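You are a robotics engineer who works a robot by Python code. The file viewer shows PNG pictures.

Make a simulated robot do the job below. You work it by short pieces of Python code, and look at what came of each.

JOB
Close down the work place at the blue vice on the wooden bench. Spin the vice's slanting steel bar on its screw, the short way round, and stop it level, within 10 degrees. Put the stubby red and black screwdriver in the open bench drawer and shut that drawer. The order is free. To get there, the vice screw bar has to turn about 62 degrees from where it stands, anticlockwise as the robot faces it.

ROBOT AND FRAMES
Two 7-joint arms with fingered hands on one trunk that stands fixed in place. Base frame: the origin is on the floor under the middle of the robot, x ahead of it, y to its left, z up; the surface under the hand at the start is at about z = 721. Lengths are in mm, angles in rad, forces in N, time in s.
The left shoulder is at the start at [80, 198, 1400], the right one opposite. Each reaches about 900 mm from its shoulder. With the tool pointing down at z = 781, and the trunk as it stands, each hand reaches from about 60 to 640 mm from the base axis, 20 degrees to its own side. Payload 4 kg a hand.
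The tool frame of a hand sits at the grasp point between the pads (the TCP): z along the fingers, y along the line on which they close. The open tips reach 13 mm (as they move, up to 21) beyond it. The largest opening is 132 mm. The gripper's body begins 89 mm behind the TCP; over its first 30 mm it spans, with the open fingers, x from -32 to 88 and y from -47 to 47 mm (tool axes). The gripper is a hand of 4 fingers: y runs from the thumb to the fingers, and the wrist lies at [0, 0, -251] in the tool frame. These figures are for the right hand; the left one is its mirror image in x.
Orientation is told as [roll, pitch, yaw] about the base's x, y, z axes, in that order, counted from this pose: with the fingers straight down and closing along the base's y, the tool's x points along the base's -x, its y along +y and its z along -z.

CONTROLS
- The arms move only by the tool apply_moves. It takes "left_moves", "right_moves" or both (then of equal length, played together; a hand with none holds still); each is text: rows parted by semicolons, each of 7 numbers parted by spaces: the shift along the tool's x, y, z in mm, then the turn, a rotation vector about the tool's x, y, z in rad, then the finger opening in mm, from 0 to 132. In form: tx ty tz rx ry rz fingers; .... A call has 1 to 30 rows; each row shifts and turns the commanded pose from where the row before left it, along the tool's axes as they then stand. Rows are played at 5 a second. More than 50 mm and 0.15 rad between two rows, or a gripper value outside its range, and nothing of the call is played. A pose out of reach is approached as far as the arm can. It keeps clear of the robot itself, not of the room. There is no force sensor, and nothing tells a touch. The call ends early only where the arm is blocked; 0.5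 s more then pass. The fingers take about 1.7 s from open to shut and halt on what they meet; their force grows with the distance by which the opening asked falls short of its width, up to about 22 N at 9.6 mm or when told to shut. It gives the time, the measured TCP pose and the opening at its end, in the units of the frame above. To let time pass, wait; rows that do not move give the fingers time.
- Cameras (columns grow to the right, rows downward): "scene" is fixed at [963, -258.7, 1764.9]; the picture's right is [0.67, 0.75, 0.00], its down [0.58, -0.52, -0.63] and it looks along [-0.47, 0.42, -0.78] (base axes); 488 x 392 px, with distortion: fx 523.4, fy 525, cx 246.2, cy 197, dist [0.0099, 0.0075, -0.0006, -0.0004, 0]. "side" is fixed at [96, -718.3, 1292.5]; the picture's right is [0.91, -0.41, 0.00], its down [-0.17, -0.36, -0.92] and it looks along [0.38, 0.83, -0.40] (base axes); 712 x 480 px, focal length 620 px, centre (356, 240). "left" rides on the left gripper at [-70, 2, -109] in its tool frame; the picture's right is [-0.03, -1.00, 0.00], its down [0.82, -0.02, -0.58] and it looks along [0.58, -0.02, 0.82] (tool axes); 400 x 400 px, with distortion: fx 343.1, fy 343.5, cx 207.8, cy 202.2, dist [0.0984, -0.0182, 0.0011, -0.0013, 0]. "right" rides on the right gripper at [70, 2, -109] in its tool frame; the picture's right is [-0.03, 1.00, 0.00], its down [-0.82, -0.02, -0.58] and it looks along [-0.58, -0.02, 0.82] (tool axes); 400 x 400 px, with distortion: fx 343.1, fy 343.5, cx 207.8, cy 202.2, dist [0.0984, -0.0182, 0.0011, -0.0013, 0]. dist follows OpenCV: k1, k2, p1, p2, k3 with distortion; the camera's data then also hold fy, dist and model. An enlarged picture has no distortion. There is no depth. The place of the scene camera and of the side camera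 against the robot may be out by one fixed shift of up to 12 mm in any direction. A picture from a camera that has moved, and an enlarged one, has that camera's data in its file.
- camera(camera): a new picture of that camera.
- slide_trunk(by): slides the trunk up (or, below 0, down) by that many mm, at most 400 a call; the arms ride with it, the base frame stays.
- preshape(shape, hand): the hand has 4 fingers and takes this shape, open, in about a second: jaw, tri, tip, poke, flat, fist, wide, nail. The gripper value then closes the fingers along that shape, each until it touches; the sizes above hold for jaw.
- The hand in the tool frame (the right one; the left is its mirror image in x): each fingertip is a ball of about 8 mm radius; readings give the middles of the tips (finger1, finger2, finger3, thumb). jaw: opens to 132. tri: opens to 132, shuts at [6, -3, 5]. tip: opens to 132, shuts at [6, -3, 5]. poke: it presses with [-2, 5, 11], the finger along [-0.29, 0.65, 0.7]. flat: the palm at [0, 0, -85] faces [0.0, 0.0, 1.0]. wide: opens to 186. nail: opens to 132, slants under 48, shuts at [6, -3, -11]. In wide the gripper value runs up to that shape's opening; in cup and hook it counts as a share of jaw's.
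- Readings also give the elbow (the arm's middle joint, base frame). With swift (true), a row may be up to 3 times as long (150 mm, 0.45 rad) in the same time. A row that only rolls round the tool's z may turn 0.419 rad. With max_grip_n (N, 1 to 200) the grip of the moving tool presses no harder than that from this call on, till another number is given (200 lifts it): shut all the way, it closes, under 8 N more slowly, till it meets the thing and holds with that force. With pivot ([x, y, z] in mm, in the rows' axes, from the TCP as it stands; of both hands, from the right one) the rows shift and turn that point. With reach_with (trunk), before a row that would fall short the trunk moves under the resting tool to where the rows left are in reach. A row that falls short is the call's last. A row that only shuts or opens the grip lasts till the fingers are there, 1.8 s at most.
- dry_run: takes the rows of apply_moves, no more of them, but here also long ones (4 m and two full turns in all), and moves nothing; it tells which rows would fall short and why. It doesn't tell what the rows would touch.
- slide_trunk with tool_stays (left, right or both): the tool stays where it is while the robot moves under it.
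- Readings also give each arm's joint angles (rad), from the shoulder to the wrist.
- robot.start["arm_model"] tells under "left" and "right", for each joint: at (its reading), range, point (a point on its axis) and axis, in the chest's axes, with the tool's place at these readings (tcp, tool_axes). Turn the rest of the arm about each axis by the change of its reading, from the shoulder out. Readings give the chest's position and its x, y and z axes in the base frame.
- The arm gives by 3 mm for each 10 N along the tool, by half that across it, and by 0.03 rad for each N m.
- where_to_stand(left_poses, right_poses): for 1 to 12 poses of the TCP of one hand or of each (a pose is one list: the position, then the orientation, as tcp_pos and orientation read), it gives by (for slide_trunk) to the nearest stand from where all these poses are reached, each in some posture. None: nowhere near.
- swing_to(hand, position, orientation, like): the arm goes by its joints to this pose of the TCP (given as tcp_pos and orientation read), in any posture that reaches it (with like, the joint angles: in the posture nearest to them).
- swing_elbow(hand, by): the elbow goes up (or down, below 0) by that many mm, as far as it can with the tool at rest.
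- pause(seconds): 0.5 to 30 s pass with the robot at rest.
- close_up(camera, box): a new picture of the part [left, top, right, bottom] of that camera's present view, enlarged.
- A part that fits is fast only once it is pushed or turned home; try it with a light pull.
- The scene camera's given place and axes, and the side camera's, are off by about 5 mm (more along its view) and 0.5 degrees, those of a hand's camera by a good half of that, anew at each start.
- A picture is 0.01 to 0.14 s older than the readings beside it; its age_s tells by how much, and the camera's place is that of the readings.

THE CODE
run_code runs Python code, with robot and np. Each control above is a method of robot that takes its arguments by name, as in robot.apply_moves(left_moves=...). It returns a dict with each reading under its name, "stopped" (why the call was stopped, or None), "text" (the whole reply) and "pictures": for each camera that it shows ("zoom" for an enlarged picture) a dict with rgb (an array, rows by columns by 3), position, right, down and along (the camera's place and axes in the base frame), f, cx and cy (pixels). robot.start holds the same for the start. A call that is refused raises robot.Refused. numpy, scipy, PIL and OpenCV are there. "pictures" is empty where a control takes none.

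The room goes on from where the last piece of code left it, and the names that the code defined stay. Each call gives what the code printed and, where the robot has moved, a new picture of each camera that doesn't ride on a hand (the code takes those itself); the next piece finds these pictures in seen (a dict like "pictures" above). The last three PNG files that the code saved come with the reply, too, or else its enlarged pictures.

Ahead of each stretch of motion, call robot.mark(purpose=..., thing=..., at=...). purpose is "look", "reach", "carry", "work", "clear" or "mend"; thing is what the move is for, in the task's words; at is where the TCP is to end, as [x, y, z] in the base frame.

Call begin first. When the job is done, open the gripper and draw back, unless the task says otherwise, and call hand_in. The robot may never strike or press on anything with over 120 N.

Request:
begin()

```text
The code runs in /workdir/runs/start0.
time_s: 0.0
left_tcp_pos: [314.0, 519.2, 1055.4]
left_orientation: [0.0, -0.001, 0.0]
left_gripper_width: 132.3
left_shape: jaw
left_fingertips: [[-18.1, 73.1, 4.0], [18.0, 74.4, 4.6], [17.8, -74.2, 4.3], [-18.1, -73.7, 4.3]]
left_joint angles: [0.942, -0.347, 1.442, 0.96, 1.873, 2.833, 2.501]
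left_elbow: [144.8, 283.8, 1194.1]
right_tcp_pos: [613.3, -163.4, 1080.4]
right_orientation: [-0.001, 0.0, 0.001]
right_gripper_width: 132.0
right_shape: jaw
right_fingertips: [[18.0, 73.5, 5.0], [-17.6, 74.7, 5.4], [-17.0, -73.8, 5.1], [17.3, -74.0, 4.8]]
right_joint angles: [-0.063, 0.452, 0.775, 0.81, 1.932, 2.77, 0.424]
right_elbow: [321.3, -183.2, 1224.9]
trunk travel left (down, up): [-810.0, 30.0]
chest position: [2.8, 2.2, 1400.2]
chest axes: [[1.0, 0.0, -0.0023], [0.0, 1.0, -0.0008], [0.0023, 0.0008, 1.0]]
at 0 s; pictures: scene, side
```

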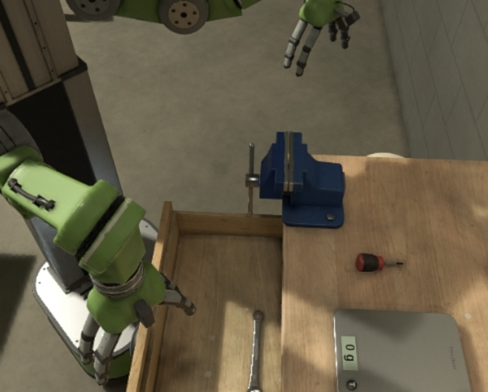

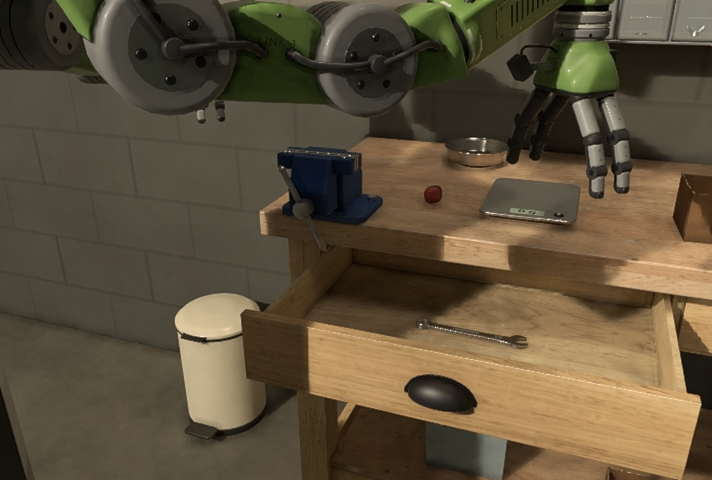

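```python
import json
print({k:(v if k not in('pictures',) else list(v.keys())) for k,v in robot.start.items() if k!='text'})
for c in ['scene','side']:
    p=robot.start['pictures'][c]
    print({k:v for k,v in p.items() if k!='rgb'})
from PIL import Image
r=robot.close_up(camera='scene',box=[220,110,360,250]); z1=r['pictures']['zoom']; print({k:v for k,v in z1.items() if k!='rgb'}, z1['rgb'].shape)
r=robot.close_up(camera='side',box=[250,130,400,270]); z2=r['pictures']['zoom']; print({k:v for k,v in z2.items() if k!='rgb'}, z2['rgb'].shape)
```

```text
{'stopped': None, 'time_s': 0.0, 'left_tcp_pos': [314.0, 519.2, 1055.4], 'left_orientation': [0.0, -0.001, 0.0], 'left_gripper_width': 132.3, 'left_shape': 'jaw', 'left_fingertips': [[-18.1, 73.1, 4.0], [18.0, 74.4, 4.6], [17.8, -74.2, 4.3], [-18.1, -73.7, 4.3]], 'left_joint angles': [0.942, -0.347, 1.442, 0.96, 1.873, 2.833, 2.501], 'left_elbow': [144.8, 283.8, 1194.1], 'right_tcp_pos': [613.3, -163.4, 1080.4], 'right_orientation': [-0.001, 0.0, 0.001], 'right_gripper_width': 132.0, 'right_shape': 'jaw', 'right_fingertips': [[18.0, 73.5, 5.0], [-17.6, 74.7, 5.4], [-17.0, -73.8, 5.1], [17.3, -74.0, 4.8]], 'right_joint angles': [-0.063, 0.452, 0.775, 0.81, 1.932, 2.77, 0.424], 'right_elbow': [321.3, -183.2, 1224.9], 'trunk travel left (down, up)': [-810.0, 30.0], 'chest position': [2.8, 2.2, 1400.2], 'chest axes': [[1.0, 0.0, -0.0023], [0.0, 1.0, -0.0008], [0.0023, 0.0008, 1.0]], 'pictures': ['scene', 'right', 'left', 'side'], 'arm_model': {'left': {'at': [0.94265, -0.34662, 1.44077, 0.96063, 1.87344, 2.83319, 2.50071], 'range': [[-1.8675, 1.8675], [-1.15192, 2.16421], [-0.45379, 1.65806], [0.03491, 2.56563], [-2.86234, 2.86234], [-2.86234, 2.86234], [-3.00197, 3.00197]], 'point': [[76.6, 196.3, 100.5], [76.8, 196.4, 0.5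], [43.6, 150.3, -157.6], [141.1, 284.5, -202.3], [201.7, 368.0, -188.5], [309.4, 516.5, -91.6], [309.7, 516.6, -161.6]], 'axis': [[-0.0023, -0.0008, 1.0], [0.8091, -0.5876, 0.0014], [0.8091, -0.5876, 0.0014], [0.8091, -0.5876, 0.0014], [-0.519, -0.7158, -0.4671], [-0.6961, -0.5182, 0.4969], [-0.0039, -0.0011, 1.0]], 'slides': [False, False, False, False, False, False, False], 'tcp': [310.4, 516.8, -343.0], 'tool_axes': [[-1.0, 0.0, -0.0039], [0.0, 1.0, 0.0011], [0.0039, 0.0011, -1.0]]}, 'right': {'at': [-0.06336, 0.45239, 0.77493, 0.81001, 1.93121, 2.76914, 0.42394], 'range': [[-1.8675, 1.8675], [-1.15192, 2.16421], [-0.45379, 1.65806], [0.03491, 2.56563], [-2.86234, 2.86234], [-2.86234, 2.86234], [-3.00197, 3.00197]], 'point': [[76.6, -198.8, 100.2], [76.8, -198.7, 0.2], [150.4, -193.9, -150.7], [320.4, -183.1, -173.0], [423.5, -176.6, -161.0], [608.3, -164.9, -67.2], [608.5, -164.8, -137.2]], 'axis': [[0.0023, 0.0008, -1.0], [0.0634, -0.998, -0.0007], [0.0634, -0.998, -0.0007], [0.0634, -0.998, -0.0007], [0.8903, 0.0562, 0.4519], [0.7913, 0.3566, -0.4966], [0.004, 0.0011, -1.0]], 'slides': [False, False, False, False, False, False, False], 'tcp': [609.3, -164.6, -318.6], 'tool_axes': [[-1.0, 0.0001, -0.004], [0.0001, 1.0, 0.0011], [0.004, 0.0011, -1.0]]}}}
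{'position': array([ 963. , -258.7, 1764.9]), 'right': array([0.6662, 0.7458, 0.    ]), 'down': array([ 0.5799, -0.518 , -0.6288]), 'along': array([-0.469 ,  0.4189, -0.7775]), 'f': 523.4, 'cx': 246.2, 'cy': 197.0, 'fy': 525.0, 'dist': array([ 0.0099,  0.0075, -0.0006, -0.0004,  0.    ]), 'model': 'radial', 'age_s': 0.098}
{'position': array([  96. , -718.3, 1292.5]), 'right': array([ 0.9104, -0.4138,  0.    ]), 'down': array([-0.1651, -0.3633, -0.9169]), 'along': array([ 0.3794,  0.8347, -0.3991]), 'f': 619.7, 'cx': 356.0, 'cy': 240.0, 'age_s': 0.089}
{'position': array([ 963. , -258.7, 1764.9]), 'right': array([0.6662, 0.7458, 0.    ]), 'down': array([ 0.5799, -0.518 , -0.6288]), 'along': array([-0.469 ,  0.4189, -0.7775]), 'f': 1468.7, 'cx': 121.1, 'cy': 243.3, 'age_s': 0.098} (392, 488, 3)
{'position': array([  96. , -718.3, 1292.5]), 'right': array([ 0.9104, -0.4138,  0.    ]), 'down': array([-0.1651, -0.3633, -0.9169]), 'along': array([ 0.3794,  0.8347, -0.3991]), 'f': 2124.8, 'cx': 462.3, 'cy': 377.1, 'age_s': 0.089} (480, 712, 3)
at 0 s; pictures: 002_zoom.png, 003_zoom.png
```

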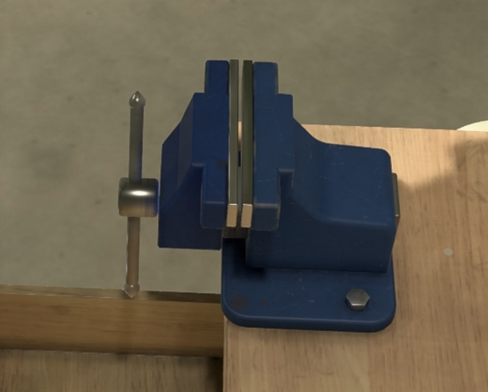

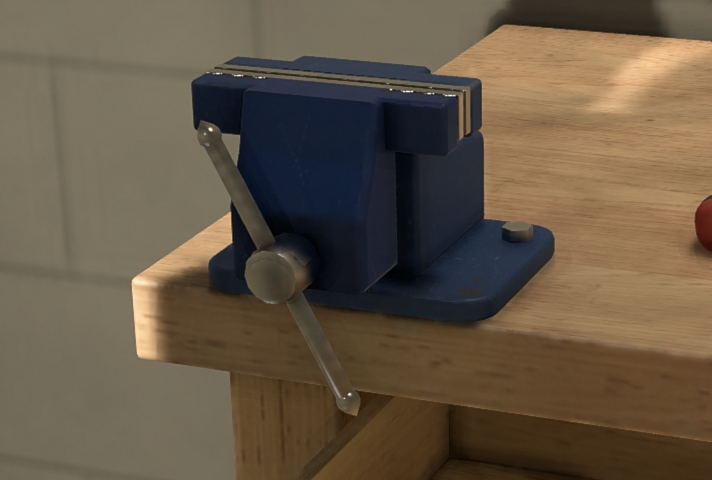

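```python
import cv2
from scipy.spatial.transform import Rotation as Rot
np.set_printoptions(precision=3,suppress=True)
def ray(p,uv):
    f=p['f'];fy=p.get('fy',f)
    if p.get('dist') is not None:
        K=np.array([[f,0,p['cx']],[0,fy,p['cy']],[0,0,1.]])
        x,y=cv2.undistortPoints(np.array([[uv]],float),K,np.array(p['dist'],float))[0,0]
    else: x,y=(uv[0]-p['cx'])/f,(uv[1]-p['cy'])/fy
    d=np.array(p['along'])+x*np.array(p['right'])+y*np.array(p['down'])
    return np.array(p['position'],float),d/np.linalg.norm(d)
def tri(*obs):
    A=np.zeros((3,3));b=np.zeros(3);rs=[ray(p,uv) for p,uv in obs]
    for o,d in rs:
        M=np.eye(3)-np.outer(d,d);A+=M;b+=M@o
    X=np.linalg.solve(A,b)
    return X,[round(float(np.linalg.norm(np.cross(X-o,d))),1) for o,d in rs]
def onz(p,uv,z):
    o,d=ray(p,uv);return o+d*(z-o[2])/d[2]
def proj(p,X):
    v=np.array(X,float)-p['position'];c=np.array([v@p['right'],v@p['down'],v@p['along']])
    f=p['f'];fy=p.get('fy',f)
    if p.get('dist') is not None:
        K=np.array([[f,0,p['cx']],[0,fy,p['cy']],[0,0,1.]])
        return cv2.projectPoints(c.reshape(1,1,3),np.zeros(3),np.zeros(3),K,np.array(p['dist'],float))[0].ravel()
    return np.array([p['cx']+f*c[0]/c[2],p['cy']+fy*c[1]/c[2]])
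def save(p,name,s=2):
    im=Image.fromarray(p['rgb']);im.resize((im.width*s,im.height*s),Image.LANCZOS).save(name)
S0=robot.start['pictures']['scene'];D0=robot.start['pictures']['side']
for n,a,b in [('top',(137,99),(208,134)),('bot',(132,289),(348,403)),('hubfront',(120,197),(269,277))]:
    print(n,tri((z1,a),(z2,b)))
save(robot.start['pictures']['left'],'l.png');save(robot.start['pictures']['right'],'r.png');save(S0,'s.png')
```

```text
top (array([399.88 , 260.408, 983.785]), [2.8, 2.8])
bot (array([451.736, 209.412, 847.791]), [2.0, 2.0])
hubfront (array([418.119, 226.974, 915.74 ]), [1.8, 1.8])
at 0 s; pictures: l.png, r.png, s.png
```

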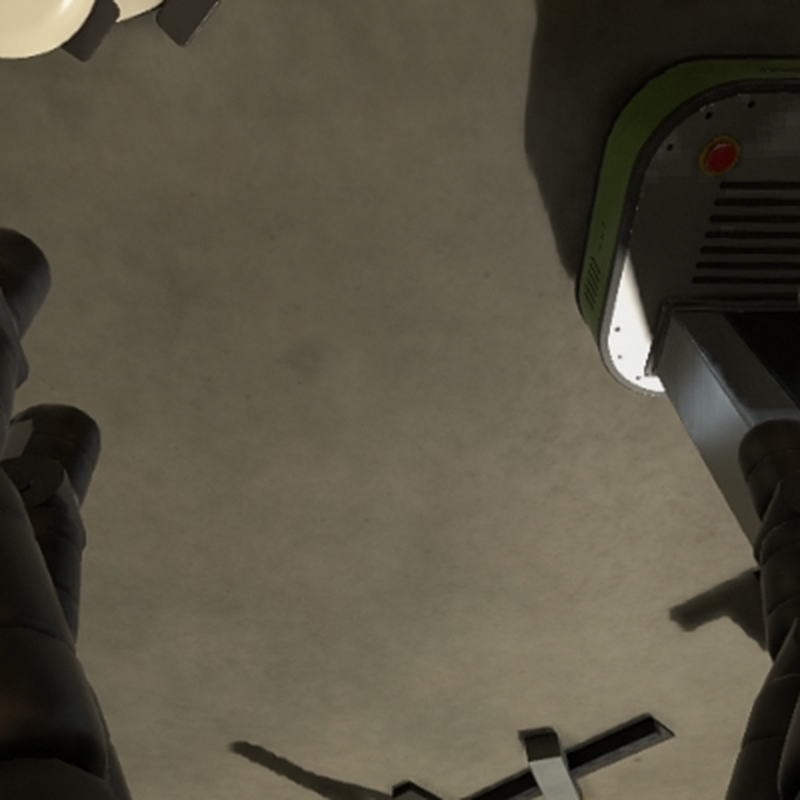

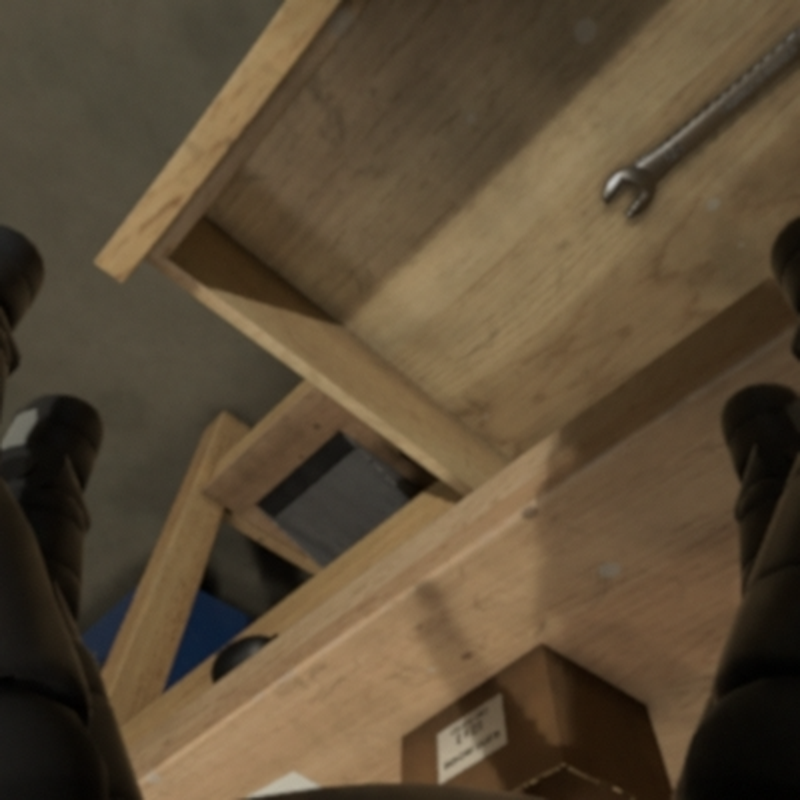

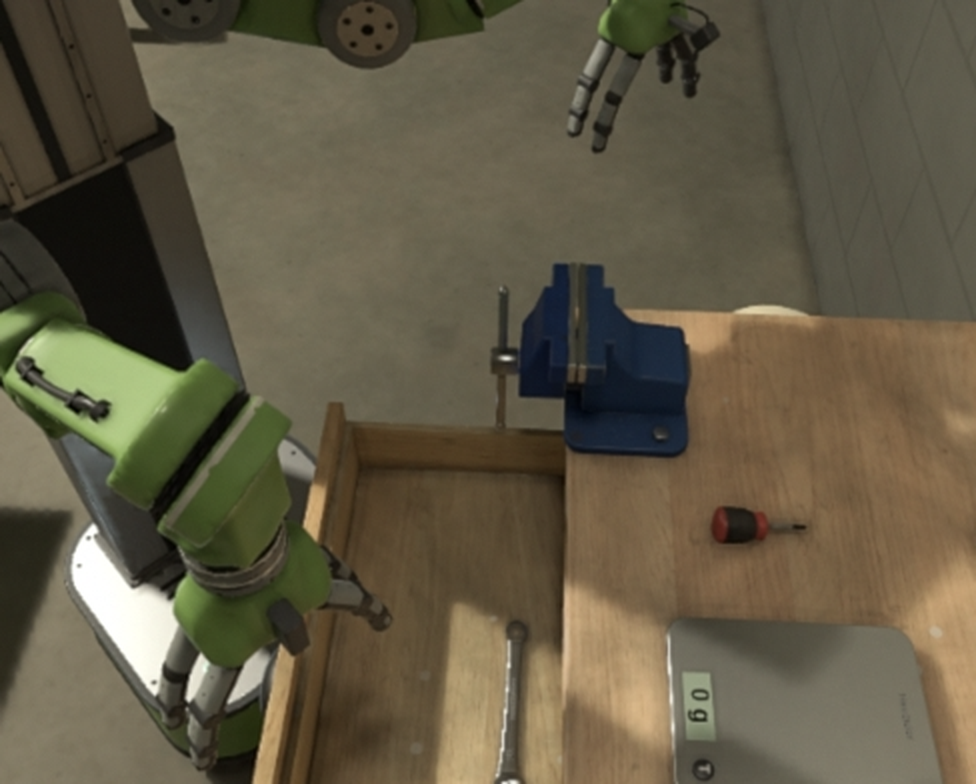

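```python
def cu(c,box,name=None):
    p=robot.close_up(camera=c,box=box)['pictures']['zoom']
    return p
z3=cu('scene',[340,232,420,296]); z4=cu('side',[380,160,490,234]); z5=cu('side',[230,230,410,400])
```

```text
at 0 s; pictures: 004_zoom.png, 005_zoom.png, 006_zoom.png
```

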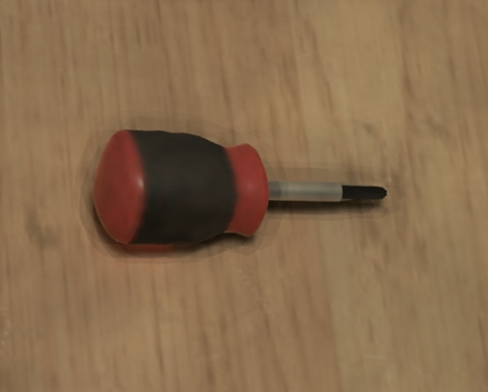

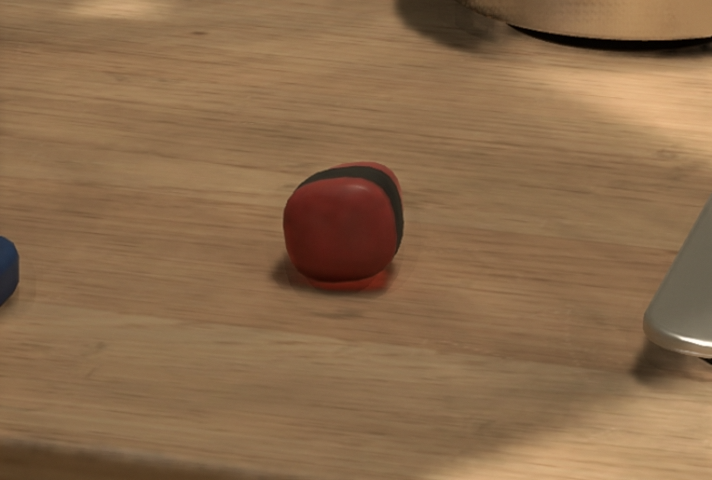

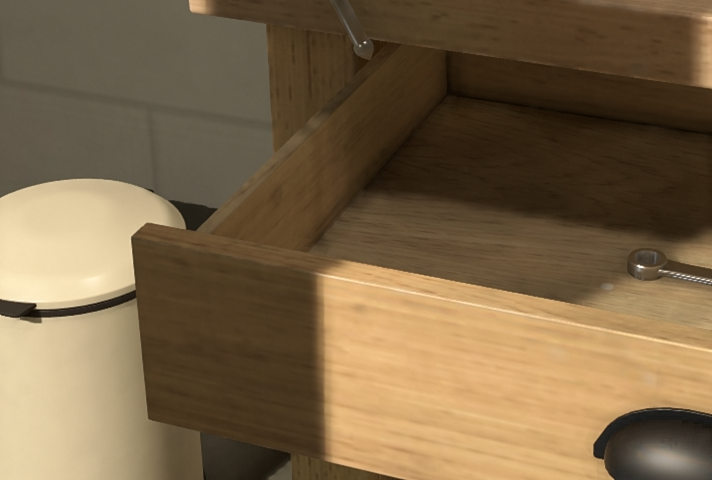

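```python
z6=cu('scene',[150,185,300,305]); z7=cu('side',[380,270,712,480]); z8=cu('scene',[100,272,300,392])
```

```text
at 0 s; pictures: 007_zoom.png, 008_zoom.png, 009_zoom.png
```

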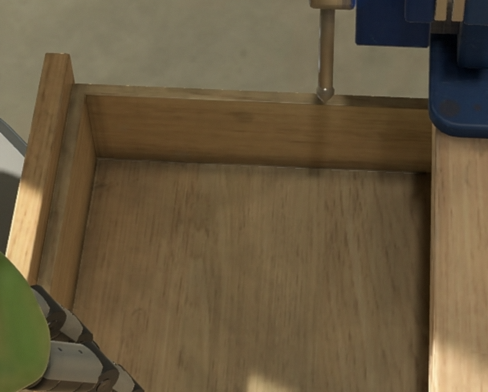

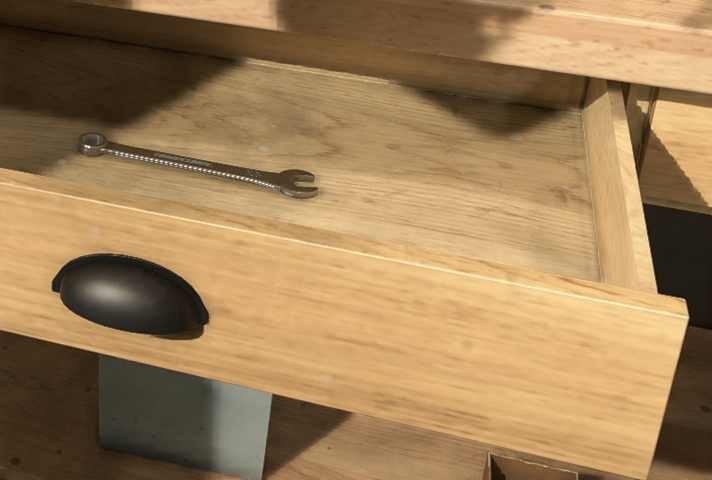

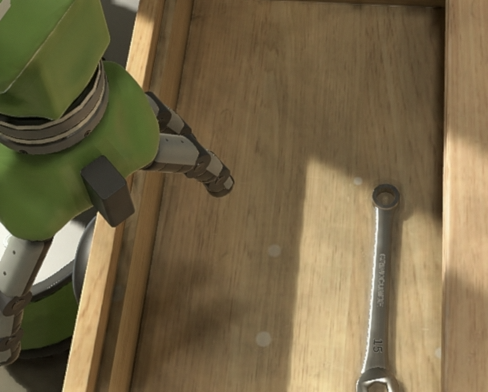

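```python
R0=robot.start['pictures']['right']
pts={}
def T(n,*o):
    X,e=tri(*o);pts[n]=X;print(n,X,e);return X
T('drawer FL top outer',(z6,(46,53)),(z5,(132,236)))
T('drawer FL top inner',(z6,(69,54)),(z5,(147,224)))
T('wrench ring',(z8,(386,194)),(z7,(92,140)))
T('spot',(z8,(357,181)),(z5,(608,287)))
T('drawer FR top outer',(z7,(689,317)),(R0,(47.5,132)))
T('drawer FR top inner',(z7,(685,299)),(R0,(60.5,141)))
T('vice bolt',(z1,(357,298)),(z2,(517,227)))
T('sd butt',(z3,(100,190)),(z4,(338,232)))
T('bench screw',(z7,(547,7)),(R0,(265,256)))
T('wrench jaw',(z7,(299,182)),(R0,(315,92)))
T('jaw corner front right top',(z1,(203,205)),(z2,(448,108)))
```

```text
drawer FL top outer [274.271 101.792 814.807] [2.1, 2.1]
drawer FL top inner [285.411 113.677 813.601] [2.5, 2.5]
wrench ring [597.225 102.792 720.605] [3.2, 3.2]
spot [566.562  95.745 710.983] [2.6, 2.6]
drawer FR top outer [ 706.221 -346.945  823.646] [4.0, 4.0]
drawer FR top inner [ 717.069 -335.58   824.227] [4.1, 4.1]
vice bolt [593.639 305.753 891.365] [2.2, 2.2]
sd butt [703.05  261.294 890.157] [1.7, 1.7]
bench screw [855.974 -97.477 874.539] [3.5, 3.5]
wrench jaw [701.937 -26.185 725.954] [7.2, 7.2]
jaw corner front right top [512.509 219.395 993.992] [2.3, 2.3]
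at 0 s; pictures: none, as the robot has not moved
```

```python
def Rtool(o):
    return Rot.from_euler('xyz',o).as_matrix()@np.diag([-1,1,-1.])
def tips(r,h):
    R=Rtool(r[h+'_orientation']);return np.array(r[h+'_tcp_pos'])+np.array(r[h+'_fingertips'])@R.T
from PIL import ImageDraw
def mark(p,Xs,name,s=2):
    im=Image.fromarray(p['rgb']).resize((p['rgb'].shape[1]*s,p['rgb'].shape[0]*s),Image.LANCZOS);d=ImageDraw.Draw(im)
    for i,X in enumerate(Xs):
        u,v=(proj(p,X)+0.5)*s;d.ellipse([u-3,v-3,u+3,v+3],outline=(255,0,0));d.text((u+5,v),str(i),fill=(255,255,0))
    im.save(name)
tl=tips(robot.start,'left');tr=tips(robot.start,'right');print(tl,tr)
z9=cu('scene',[270,10,370,90]);z10=cu('side',[490,110,650,210]);z11=cu('scene',[65,280,205,392]);z12=cu('side',[170,75,260,135])
mark(z9,tl,'a.png');mark(z10,tr,'b.png');mark(z11,tr,'c.png')
for z,t in[(z9,tl),(z10,tr),(z11,tr),(z12,tl)]:print([proj(z,X) for X in t])
```

```text
[[ 332.104  592.3   1051.418]
 [ 296.005  593.6   1050.782]
 [ 296.204  445.    1051.082]
 [ 332.104  445.5   1051.118]] [[ 595.227  -89.923 1075.327]
 [ 630.825  -88.688 1074.925]
 [ 630.374 -237.188 1075.374]
 [ 596.074 -237.422 1075.674]]
[array([337.875, 151.955]), array([283.033, 118.81 ]), array([ 61.013, 245.372]), array([117.802, 281.54 ])]
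[array([ 73.632, 211.606]), array([169.457, 198.38 ]), array([550.834, 340.837]), array([446.705, 358.091])]
[array([351.983,  24.01 ]), array([405.159,  78.983]), array([ 95.532, 310.707]), array([ 48.602, 246.669])]
[array([217.299, 181.387]), array([ 75.855, 193.887]), array([188.856, 303.161]), array([341.977, 289.318])]
at 0 s; pictures: a.png, b.png, c.png
```

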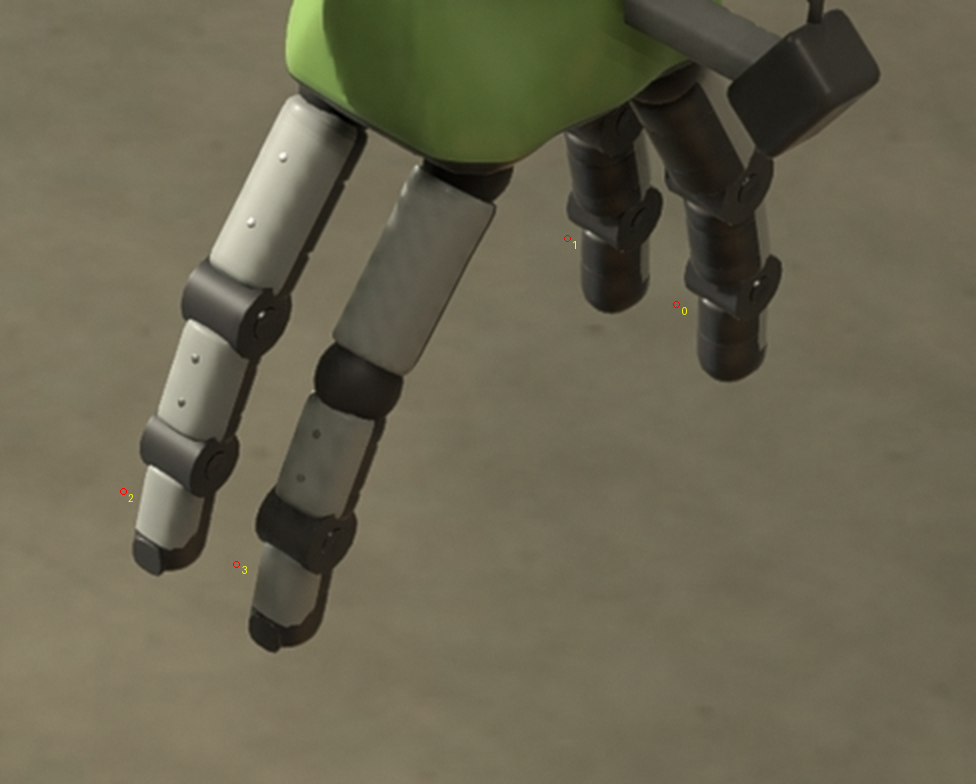

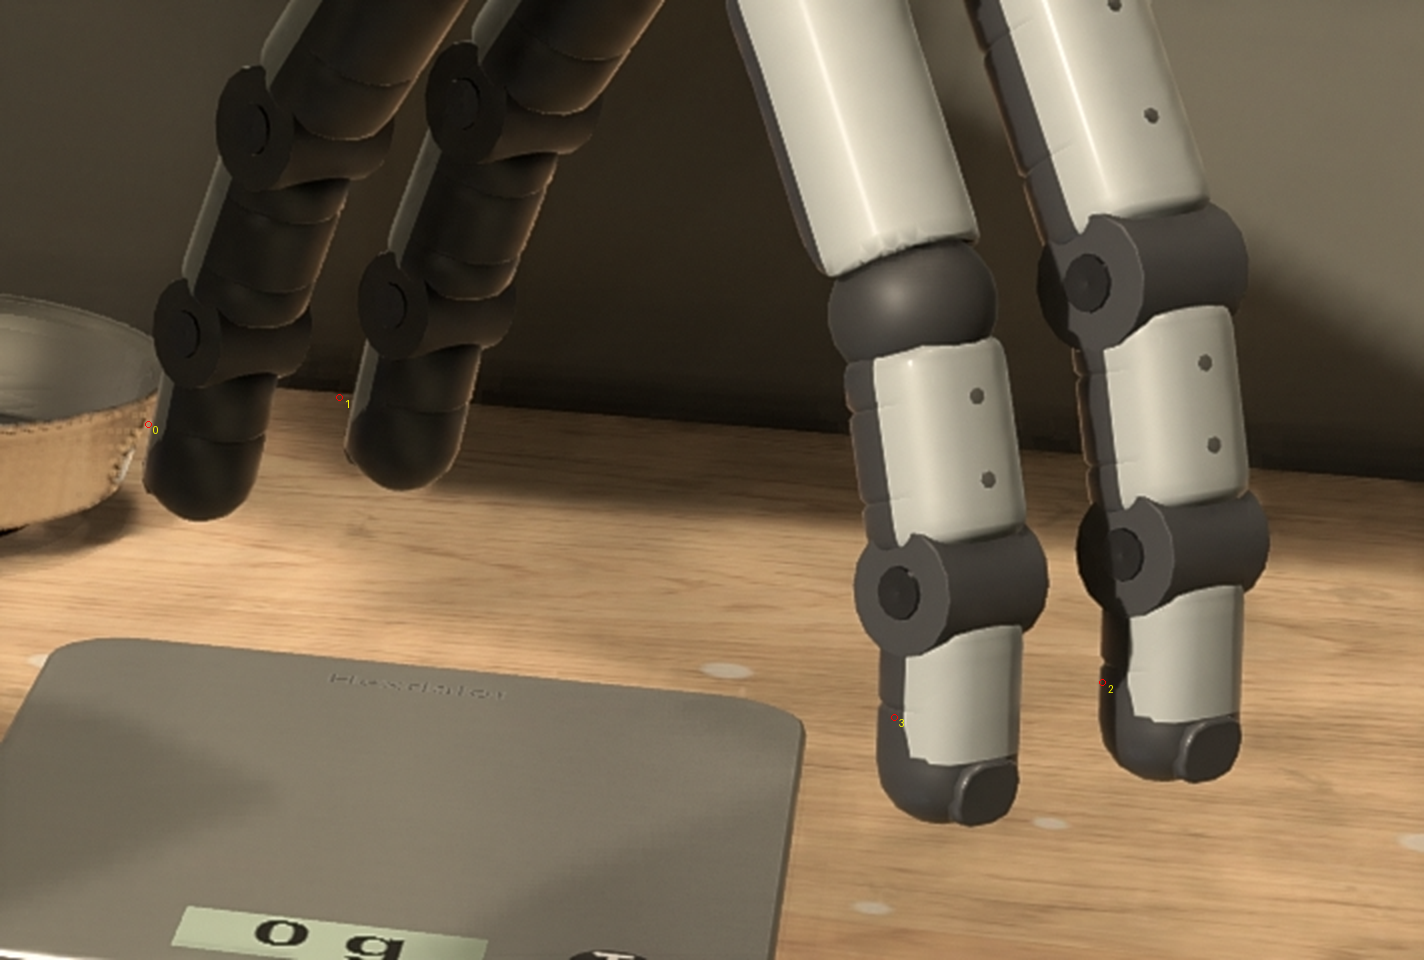

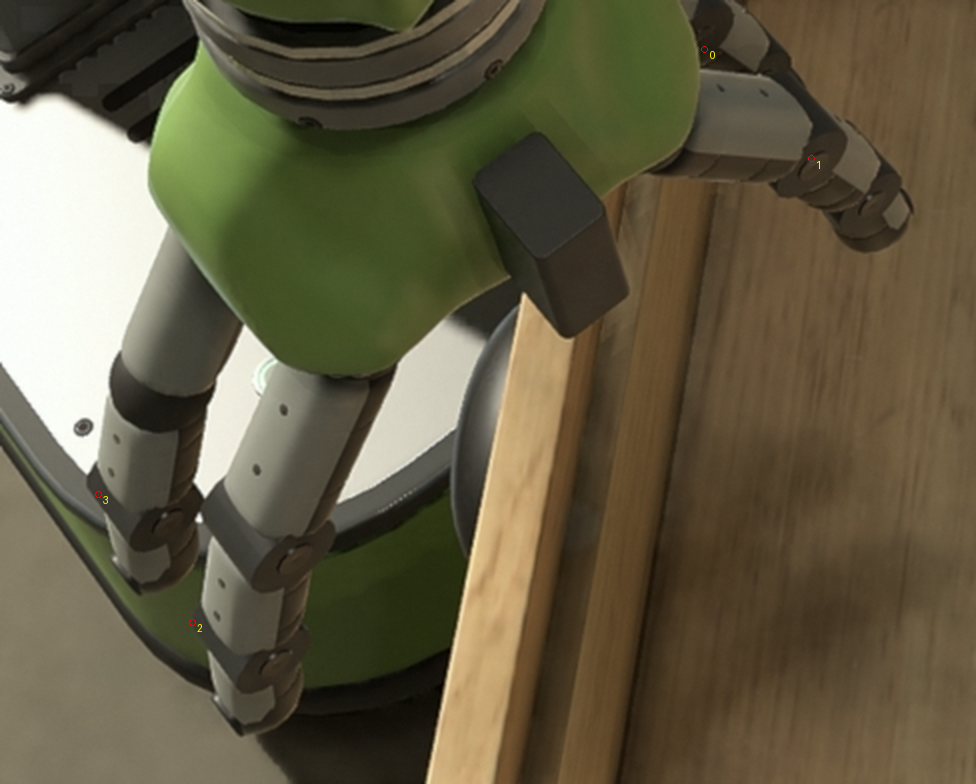

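```python
mark(z12,tl,'a.png')
z13=cu('side',[440,130,712,260]);z14=cu('scene',[300,140,488,392]);save(z13,'b.png');save(z14,'c.png')
```

```text
at 0 s; pictures: a.png, b.png, c.png
```

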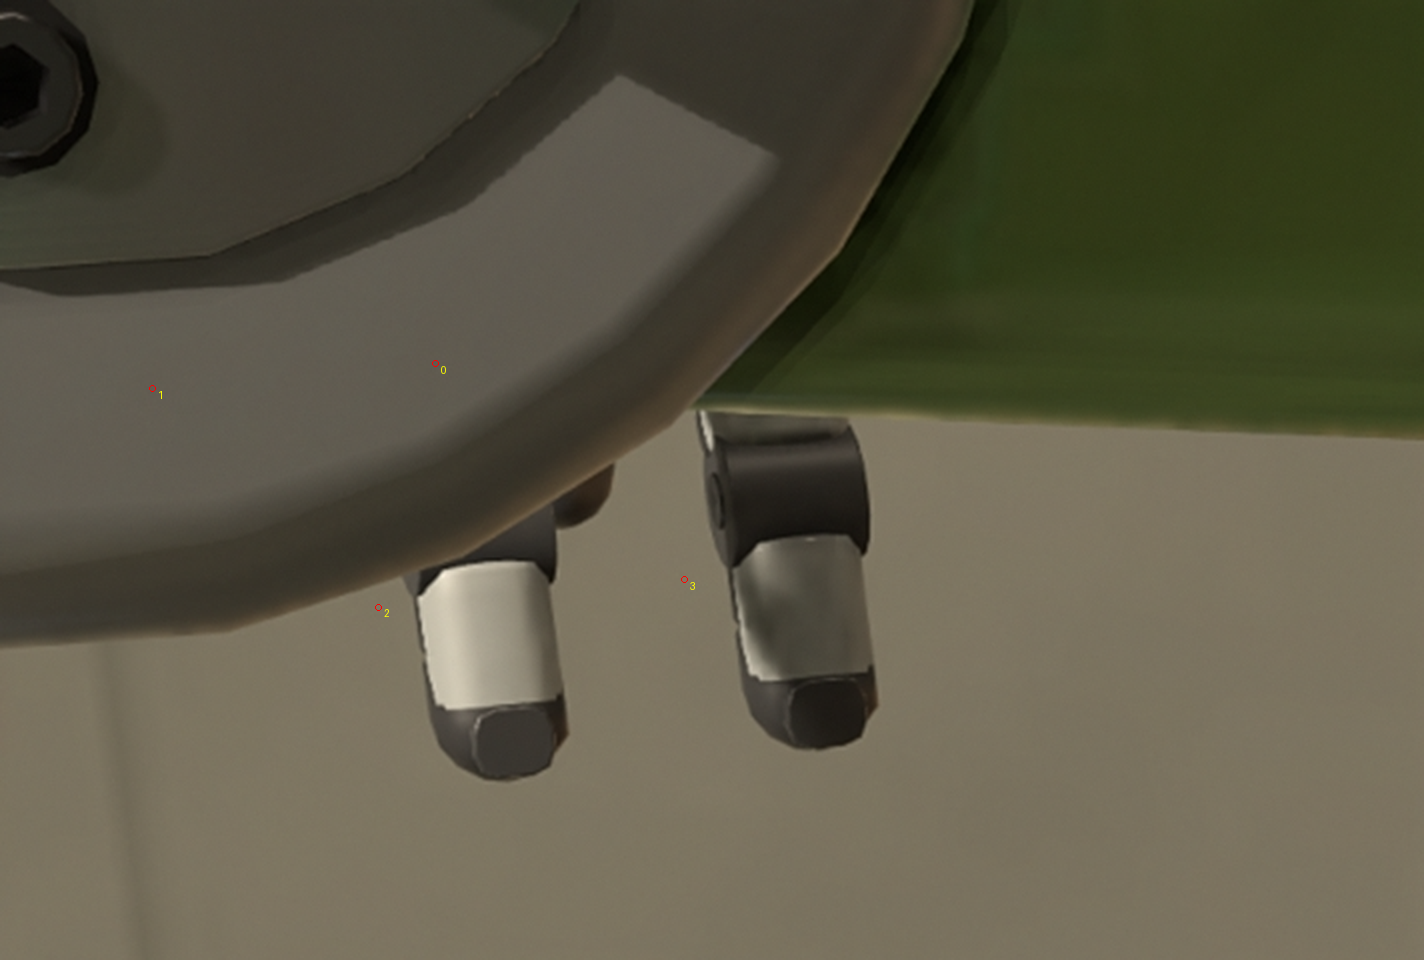

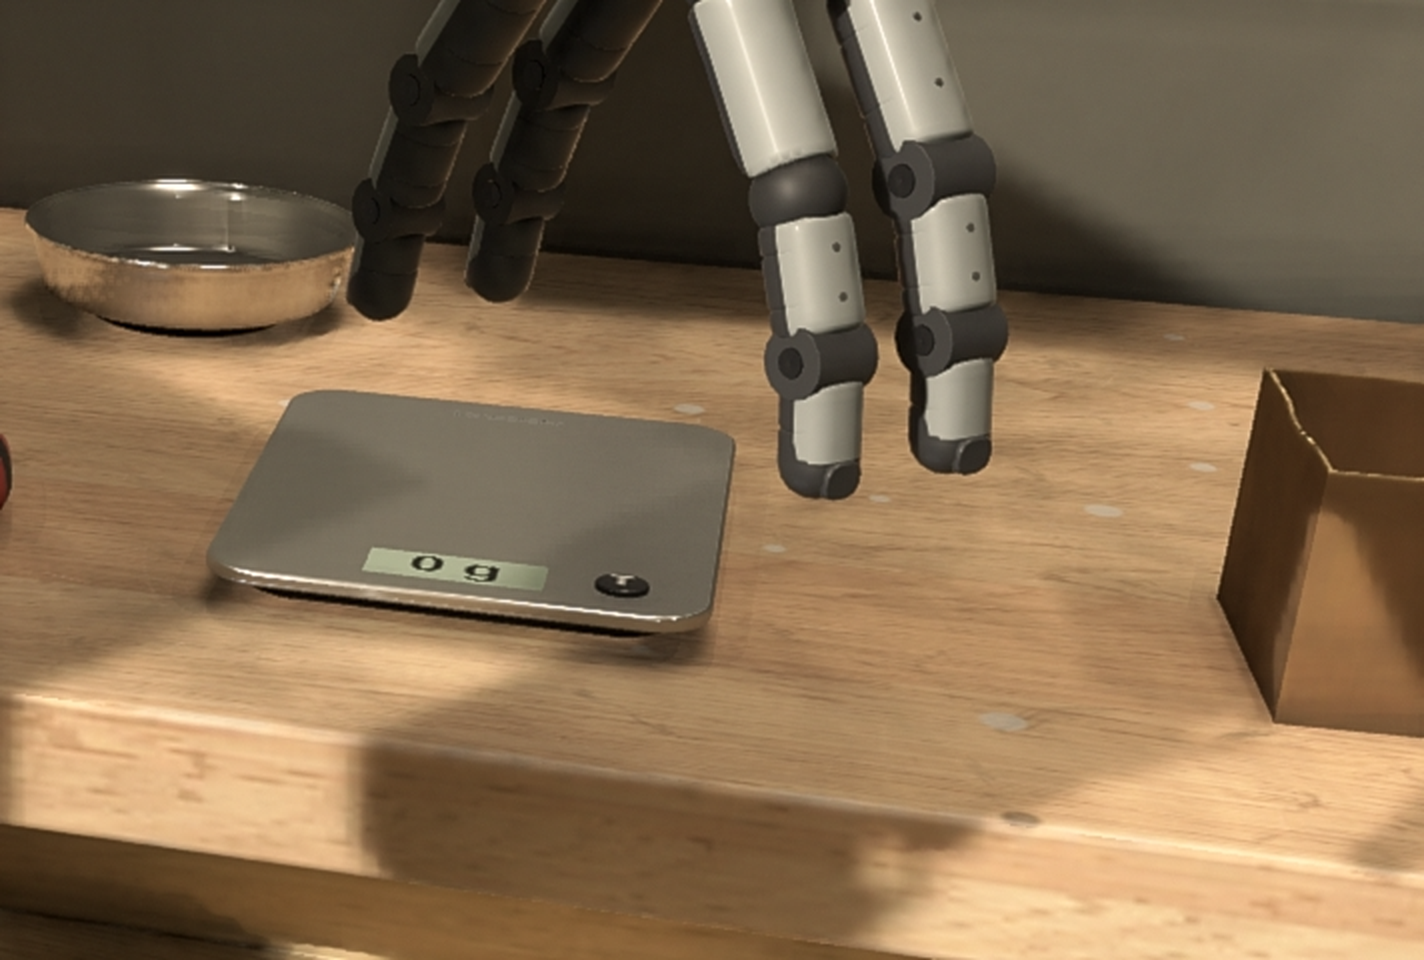

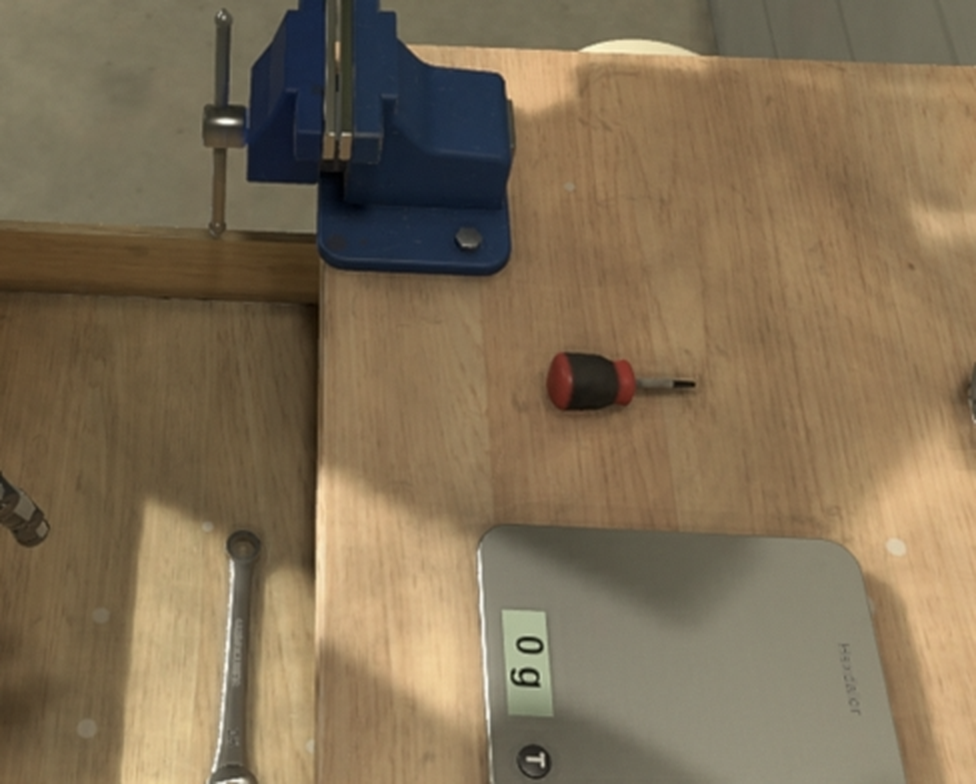

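```python
from scipy.optimize import least_squares
h=lambda u,v:(u/2-0.5,v/2-0.5)
def camid(p):
    if np.linalg.norm(p['position']-S0['position'])<1: return 0
    if np.linalg.norm(p['position']-D0['position'])<1: return 1
    return 2
def corr(p,x=None):
    x=CAL if x is None else x
    i=camid(p)
    if i==2 and np.linalg.norm(p['position']-R0['position'])>1: return p
    q=dict(p);R=Rot.from_rotvec(x[6*i+3:6*i+6]).as_matrix()
    q['position']=p['position']+x[6*i:6*i+3]+(x[18:21] if i<2 else 0)
    for k in('right','down','along'):q[k]=R@p[k]
    return q
known=[(z9,h(731,348),tl[0]),(z9,h(614,281),tl[1]),(z9,h(172,538),tl[2]),(z9,h(287,613),tl[3]),
(z10,h(198,467),tr[0]),(z10,h(403,437),tr[1]),(z10,h(1165,718),tr[2]),(z10,h(943,760),tr[3]),
(z11,h(868,215),tr[1]),(z11,h(258,693),tr[2]),(z11,h(155,552),tr[3]),(z12,h(499,714),tl[2]),(z12,h(811,683),tl[3])]
match={'top':[(z1,(137,99)),(z2,(208,134))],'bot':[(z1,(132,289)),(z2,(348,403))],
'FLo':[(z6,(46,53)),(z5,(132,236))],'FLi':[(z6,(69,54)),(z5,(147,224))],'ring':[(z8,(386,194)),(z7,(92,140))],'spot':[(z8,(357,181)),(z5,(608,287))],
'FRo':[(z7,(689,317)),(R0,(47.5,132))],'FRi':[(z7,(685,299)),(R0,(60.5,141))],'bolt':[(z1,(357,298)),(z2,(517,227))],
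'bscrew':[(z7,(547,7)),(R0,(265,256))],'T':[(z13,h(622,581)),(z14,h(534,761))],'zero':[(z13,h(427,564)),(z14,h(529,645))],
'bspot':[(z13,h(1003,721)),(R0,(305,285))],'dspot':[(z7,(263,149)),(R0,(356.5,102))]}
def res(x):
    r=[]
    for p,uv,X in known:
        o,d=ray(corr(p,x),uv);r+=list(np.cross(X-o,d)/1.0)
    for k,ob in match.items():
        ob=[(corr(p,x),uv) for p,uv in ob];X,_=tri(*ob)
        for p,uv in ob:
            o,d=ray(p,uv);r+=list(np.cross(X-o,d)/0.8)
    r+=list(x[0:3]/4)+list(x[3:6]/0.007)+list(x[6:9]/4)+list(x[9:12]/0.007)+list(x[12:15]/2)+list(x[15:18]/0.005)+list(x[18:21]/7)
    return np.array(r)
s=least_squares(res,np.zeros(21),x_scale=[1,1,1,.001,.001,.001]*3+[1,1,1]);CAL=s.x;print(CAL)
print([round(float(np.linalg.norm(np.cross(X-ray(corr(p),uv)[0],ray(corr(p),uv)[1]))),1) for p,uv,X in known])
def T(n,*o):
    X,e=tri(*[(corr(p),uv) for p,uv in o]);pts[n]=X;print(n,X,e);return X
for k,ob in match.items():T(k,*ob)
T('sd butt',(z3,(100,190)),(z4,(338,232)));T('hubfront',(z1,(120,197)),(z2,(269,277)))
```

```text
[-3.95   1.01   0.948 -0.003  0.002 -0.001  0.785 -1.563  1.055  0.007
  0.008  0.002 -0.198  0.599  2.371  0.002 -0.     0.005 -9.693 -1.695
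  6.137]
[1.1, 0.4, 0.4, 0.6, 1.3, 0.9, 0.6, 1.4, 0.1, 1.7, 1.0, 0.6, 0.6]
top [386.805 255.978 995.397] [0.6, 0.6]
bot [437.585 205.472 859.367] [0.3, 0.3]
FLo [260.709  98.24  827.049] [0.1, 0.1]
FLi [271.795 110.091 825.823] [0.2, 0.2]
ring [581.686  99.683 731.297] [0.6, 0.6]
spot [551.097  92.619 721.899] [0.0, 0.0]
FRo [ 703.93  -342.221  824.713] [0.1, 0.1]
FRi [ 714.651 -330.794  825.468] [0.2, 0.2]
bolt [579.097 301.389 902.406] [0.2, 0.2]
bscrew [848.823 -94.05  880.079] [0.4, 0.4]
T [836.577  70.753 902.   ] [0.2, 0.2]
zero [791.998 118.311 899.571] [0.2, 0.2]
bspot [900.741 -37.81  880.636] [0.1, 0.1]
dspot [713.708  42.358 719.476] [0.7, 0.7]
sd butt [688.016 257.329 900.366] [0.5, 0.5]
hubfront [404.534 222.817 927.353] [0.4, 0.4]
at 0 s; pictures: none, as the robot has not moved
```

```python
d=pts['FRo']-pts['FLo'];yaw=np.arctan2(d[1],d[0])+np.pi/2;print(np.degrees(yaw))
U=np.array([np.sin(yaw),-np.cos(yaw),0]);N=np.array([np.cos(yaw),np.sin(yaw),0]);Z=np.array([0,0,1.])
B=np.array([U,N,Z])
tob=lambda X:B@np.array(X); frb=lambda a,b,z:B.T@np.array([a,b,z],float)
for k,v in pts.items():print(k,tob(v))
def onp(p,uv,ax,val):
    o,d=ray(corr(p),uv);o=B@o;d=B@d;return o+d*(val-o[ax])/d[ax]
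print('edge scene',[onp(z14,h(*uv),2,882) for uv in[(322,300),(318,560),(316,770)]])
print('edge side',[onp(z13,h(*uv),2,882) for uv in[(20,697),(700,783),(1400,880)]])
print('vice front face lower right corner',tob(T('vf',(z1,(159,247)),(z2,(364,291)))))
print('vice base corner', onp(z1,(222,300),2,895))
print('sd', [onp(z3,uv,2,900) for uv in[(94,190),(140,187),(180,187),(232,190),(268,191),(387,192)]])
print('sd width',onp(z3,(150,130),2,900),onp(z3,(150,245),2,900))
print('sd side',[onp(z4,uv,1,680) for uv in[(284,225),(403,225),(340,168),(340,282)]])
z15=cu('side',[620,250,712,400]);z16=cu('side',[380,350,500,430]);z17=cu('side',[250,190,400,330])
```

```text
45.17901110007931
drawer FL top outer [122.791 265.534 814.807]
drawer FL top inner [122.316 281.818 813.601]
wrench ring [351.162 493.892 720.605]
spot [325.613 454.16  721.899]
drawer FR top outer [745.491 251.718 823.646]
drawer FR top inner [745.174 267.426 824.227]
vice bolt [205.552 635.327 891.365]
sd butt [306.628 667.505 900.366]
bench screw [675.864 534.23  874.539]
wrench jaw [516.351 476.218 725.954]
jaw corner front right top [208.879 516.884 993.992]
top [ 93.928 454.225 995.397]
bot [165.549 454.195 859.367]
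FLo [115.675 253.455 827.049]
FLi [115.185 269.675 825.823]
ring [342.331 480.733 731.297]
FRo [740.536 253.455 824.713]
FRi [740.085 269.117 825.468]
bolt [198.314 621.981 902.406]
bscrew [668.376 531.62  880.079]
T [543.521 639.884 902.   ]
zero [478.377 642.194 899.571]
bspot [665.559 608.108 880.636]
dspot [476.385 533.134 719.476]
hubfront [129.879 443.201 927.353]
edge scene [array([238.358, 525.92 , 882.   ]), array([424.28 , 525.082, 882.   ]), array([547.431, 525.193, 882.   ])]
edge side [array([363.885, 520.686, 882.   ]), array([576.506, 522.773, 882.   ]), array([768.285, 518.53 , 882.   ])]
vf [452.866 218.793 913.715] [0.3, 0.3]
vice front face lower right corner [166.998 474.415 913.715]
vice base corner [199.801 522.8   895.   ]
sd [array([307.028, 665.632, 900.   ]), array([305.173, 680.325, 900.   ]), array([304.534, 693.024, 900.   ]), array([304.824, 709.414, 900.   ]), array([304.623, 720.791, 900.   ]), array([303.097, 758.47 , 900.   ])]
sd width [283.436 685.415 900.   ] [326.399 681.602 900.   ]
sd side [array([286.422, 680.   , 896.493]), array([323.177, 680.   , 900.62 ]), array([303.1  , 680.   , 916.508]), array([304.551, 680.   , 880.177])]
at 0 s; pictures: 016_zoom.png, 017_zoom.png, 018_zoom.png
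```

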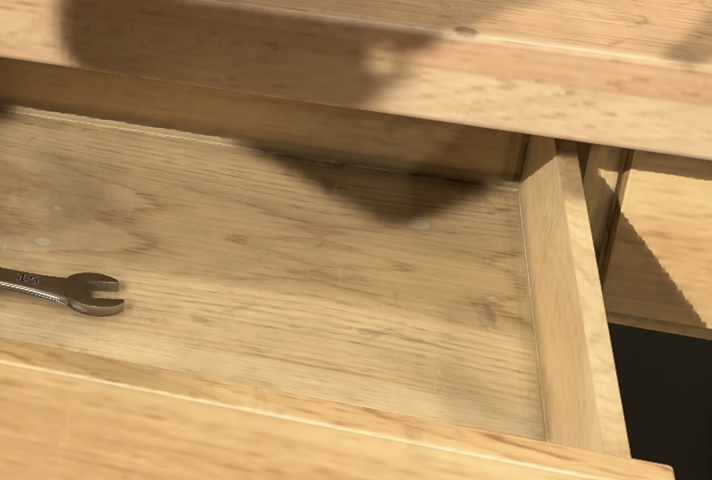

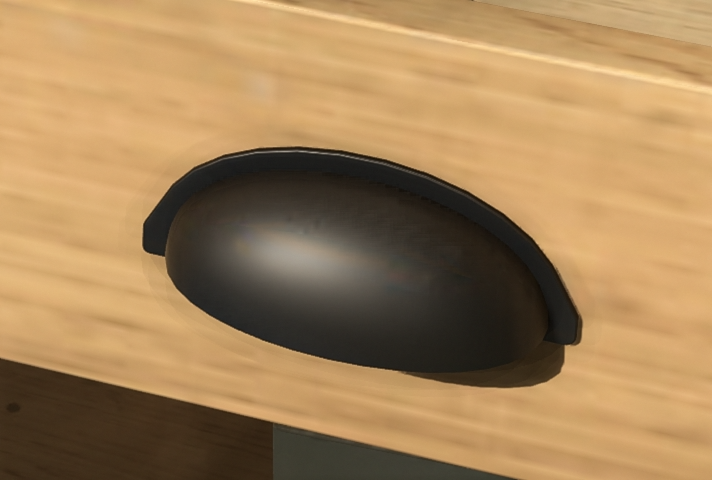

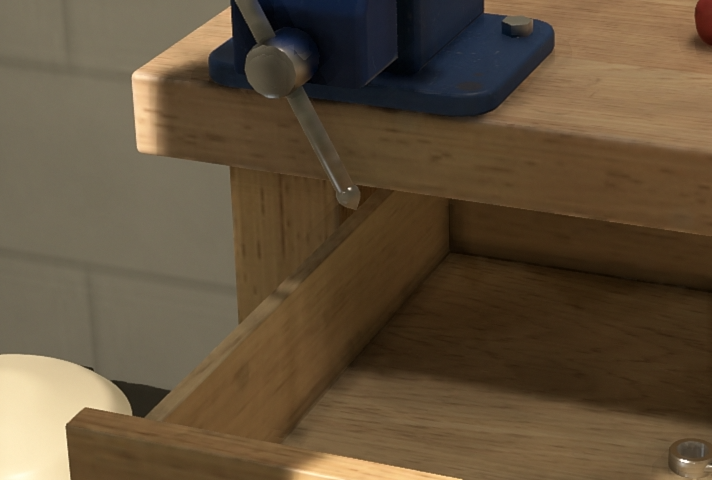

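```python
bl=onp(z5,(148,417),1,253.5);print('front bottom left',bl, onp(z7,(646,477),1,253.5))
print('neighbour bottom',[onp(z15,uv,2,bl[2]) for uv in[(609,310),(711,327),(609,322),(711,339)]])
print('handle',[onp(z16,uv,1,252) for uv in[(143,250),(581,344),(310,148)]])
print('bench underside',[onp(z15,uv,1,524) for uv in[(0,58),(711,159)]], onp(z17,(137,151),1,524),onp(z17,(134,73),1,524))
print('drawer back floor',[onp(z17,(450,252),2,721),onp(z15,(520,182),2,721)])
print('drawer inner front-left floor',onp(z6,(97,157),2,721))
print('scale',[onp(z14,h(*uv),2,901) for uv in[(480,530),(850,545)]])
AM=robot.start['arm_model']
def fk(hand,q,chest=np.array([2.8,2.2,1400.2]),allp=False):
    m=AM[hand];R=np.eye(3);t=np.zeros(3);P=[]
    for i in range(7):
        ax=np.array(m['axis'][i]);ax/=np.linalg.norm(ax);p=np.array(m['point'][i])
        P.append(R@p+t+chest)
        Ri=Rot.from_rotvec(ax*(q[i]-m['at'][i])).as_matrix()
        t=R@(p-Ri@p)+t;R=R@Ri
    X=R@np.array(m['tcp'])+t+chest;Rt=R@np.array(m['tool_axes']).T
    return (X,Rt,np.array(P)) if allp else (X,Rt)
print(fk('right',AM['right']['at']))
def ori(R): return Rot.from_matrix(R@np.diag([-1,1,-1.])).as_euler('xyz')
def mkR(zb,yb):
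    z=B.T@np.array(zb,float);z/=np.linalg.norm(z);y=B.T@np.array(yb,float);y-=z*(y@z);y/=np.linalg.norm(y);return np.array([np.cross(y,z),y,z]).T
def ik(hand,X,R,q0,dz=0,w=0.3):
    rg=np.array(AM[hand]['range']);ch=np.array([2.8,2.2,1400.2+dz]);q0=np.clip(q0,rg[:,0]+1e-3,rg[:,1]-1e-3)
    def f(q):
        x,r=fk(hand,q,ch);return np.r_[x-X,200*Rot.from_matrix(r@R.T).as_rotvec(),w*(q-q0)]
    s=least_squares(f,q0,bounds=(rg[:,0],rg[:,1]));return s.x,np.linalg.norm(s.fun[:6])
```

```text
front bottom left [114.657 253.5   709.842] [739.869 253.5   708.659]
neighbour bottom [array([767.112, 580.222, 709.842]), array([815.42 , 580.395, 709.842]), array([765.999, 567.722, 709.842]), array([813.856, 568.076, 709.842])]
handle [array([375.223, 252.   , 750.343]), array([480.451, 252.   , 750.769]), array([414.79 , 252.   , 789.348])]
bench underside [array([445.438, 524.   , 832.693]), array([784.357, 524.   , 833.4  ])] [  4.182 524.    835.257] [  6.064 524.    882.711]
drawer back floor [array([132.547, 681.986, 721.   ]), array([728.04 , 691.319, 721.   ])]
drawer inner front-left floor [130.091 280.867 721.   ]
scale [array([409.763, 618.433, 901.   ]), array([408.457, 831.887, 901.   ])]
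(array([ 612.1, -162.4, 1081.6]), array([[-1.   ,  0.   ,  0.004],
       [ 0.   ,  1.   ,  0.001],
       [-0.004,  0.001, -1.   ]]))
at 0 s; pictures: none, as the robot has not moved
```

```python
HUB=np.array([129.7,454.2,927.4])
def barR(hand,th,camup=True,tilt=0):
    # th: bar angle (deg) of the upper/left end, from +a anticlockwise; camera on that end if camup
    d=np.array([np.cos(np.radians(th)),0,np.sin(np.radians(th))]);x=d*(1 if camup else -1)*(1 if hand=='right' else -1)
    z=np.array([0,1.,0]);z=Rot.from_rotvec(d*tilt).apply(z);return mkR(z,np.cross(z,x))
def pose(Xb,R):return list(map(float,np.r_[frb(*Xb),ori(R)]))
def wts(**k):
    r=robot.where_to_stand(**k);return r['text']
for hand in['left','right']:
  for cu_ in[True,False]:
    ps=[pose(HUB-[0,60,0],barR(hand,118,cu_))]+[pose(HUB,barR(hand,t,cu_)) for t in(118,150,180)]+[pose(HUB-[0,60,0],barR(hand,180,cu_))]
    print(hand,cu_,wts(**{hand+'_poses':ps}))
for s_ in(1,-1):
  for t in(0,0.15,0.3):
    R=mkR([0,np.sin(t),-np.cos(t)],[s_,0,0])
    print('sd',s_,t,ori(R),wts(left_poses=[pose([304.5,696,906],R),pose([304.5,696,980],R),pose([300,400,750],R)]))
```

```text
left True by: 0.0
left False by: 0.0
right True by: -100.0
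right False by: -100.0
sd 1 0 [ 0.     0.    -2.353] by: None
sd 1 0.15 [ 0.     0.15  -2.353] by: -200.0
sd 1 0.3 [ 0.     0.3   -2.353] by: -200.0
sd -1 0 [0.    0.    0.789] by: None
sd -1 0.15 [ 0.    -0.15   0.789] by: -200.0
sd -1 0.3 [ 0.    -0.3    0.789] by: -200.0
at 0 s; pictures: scene, side
```

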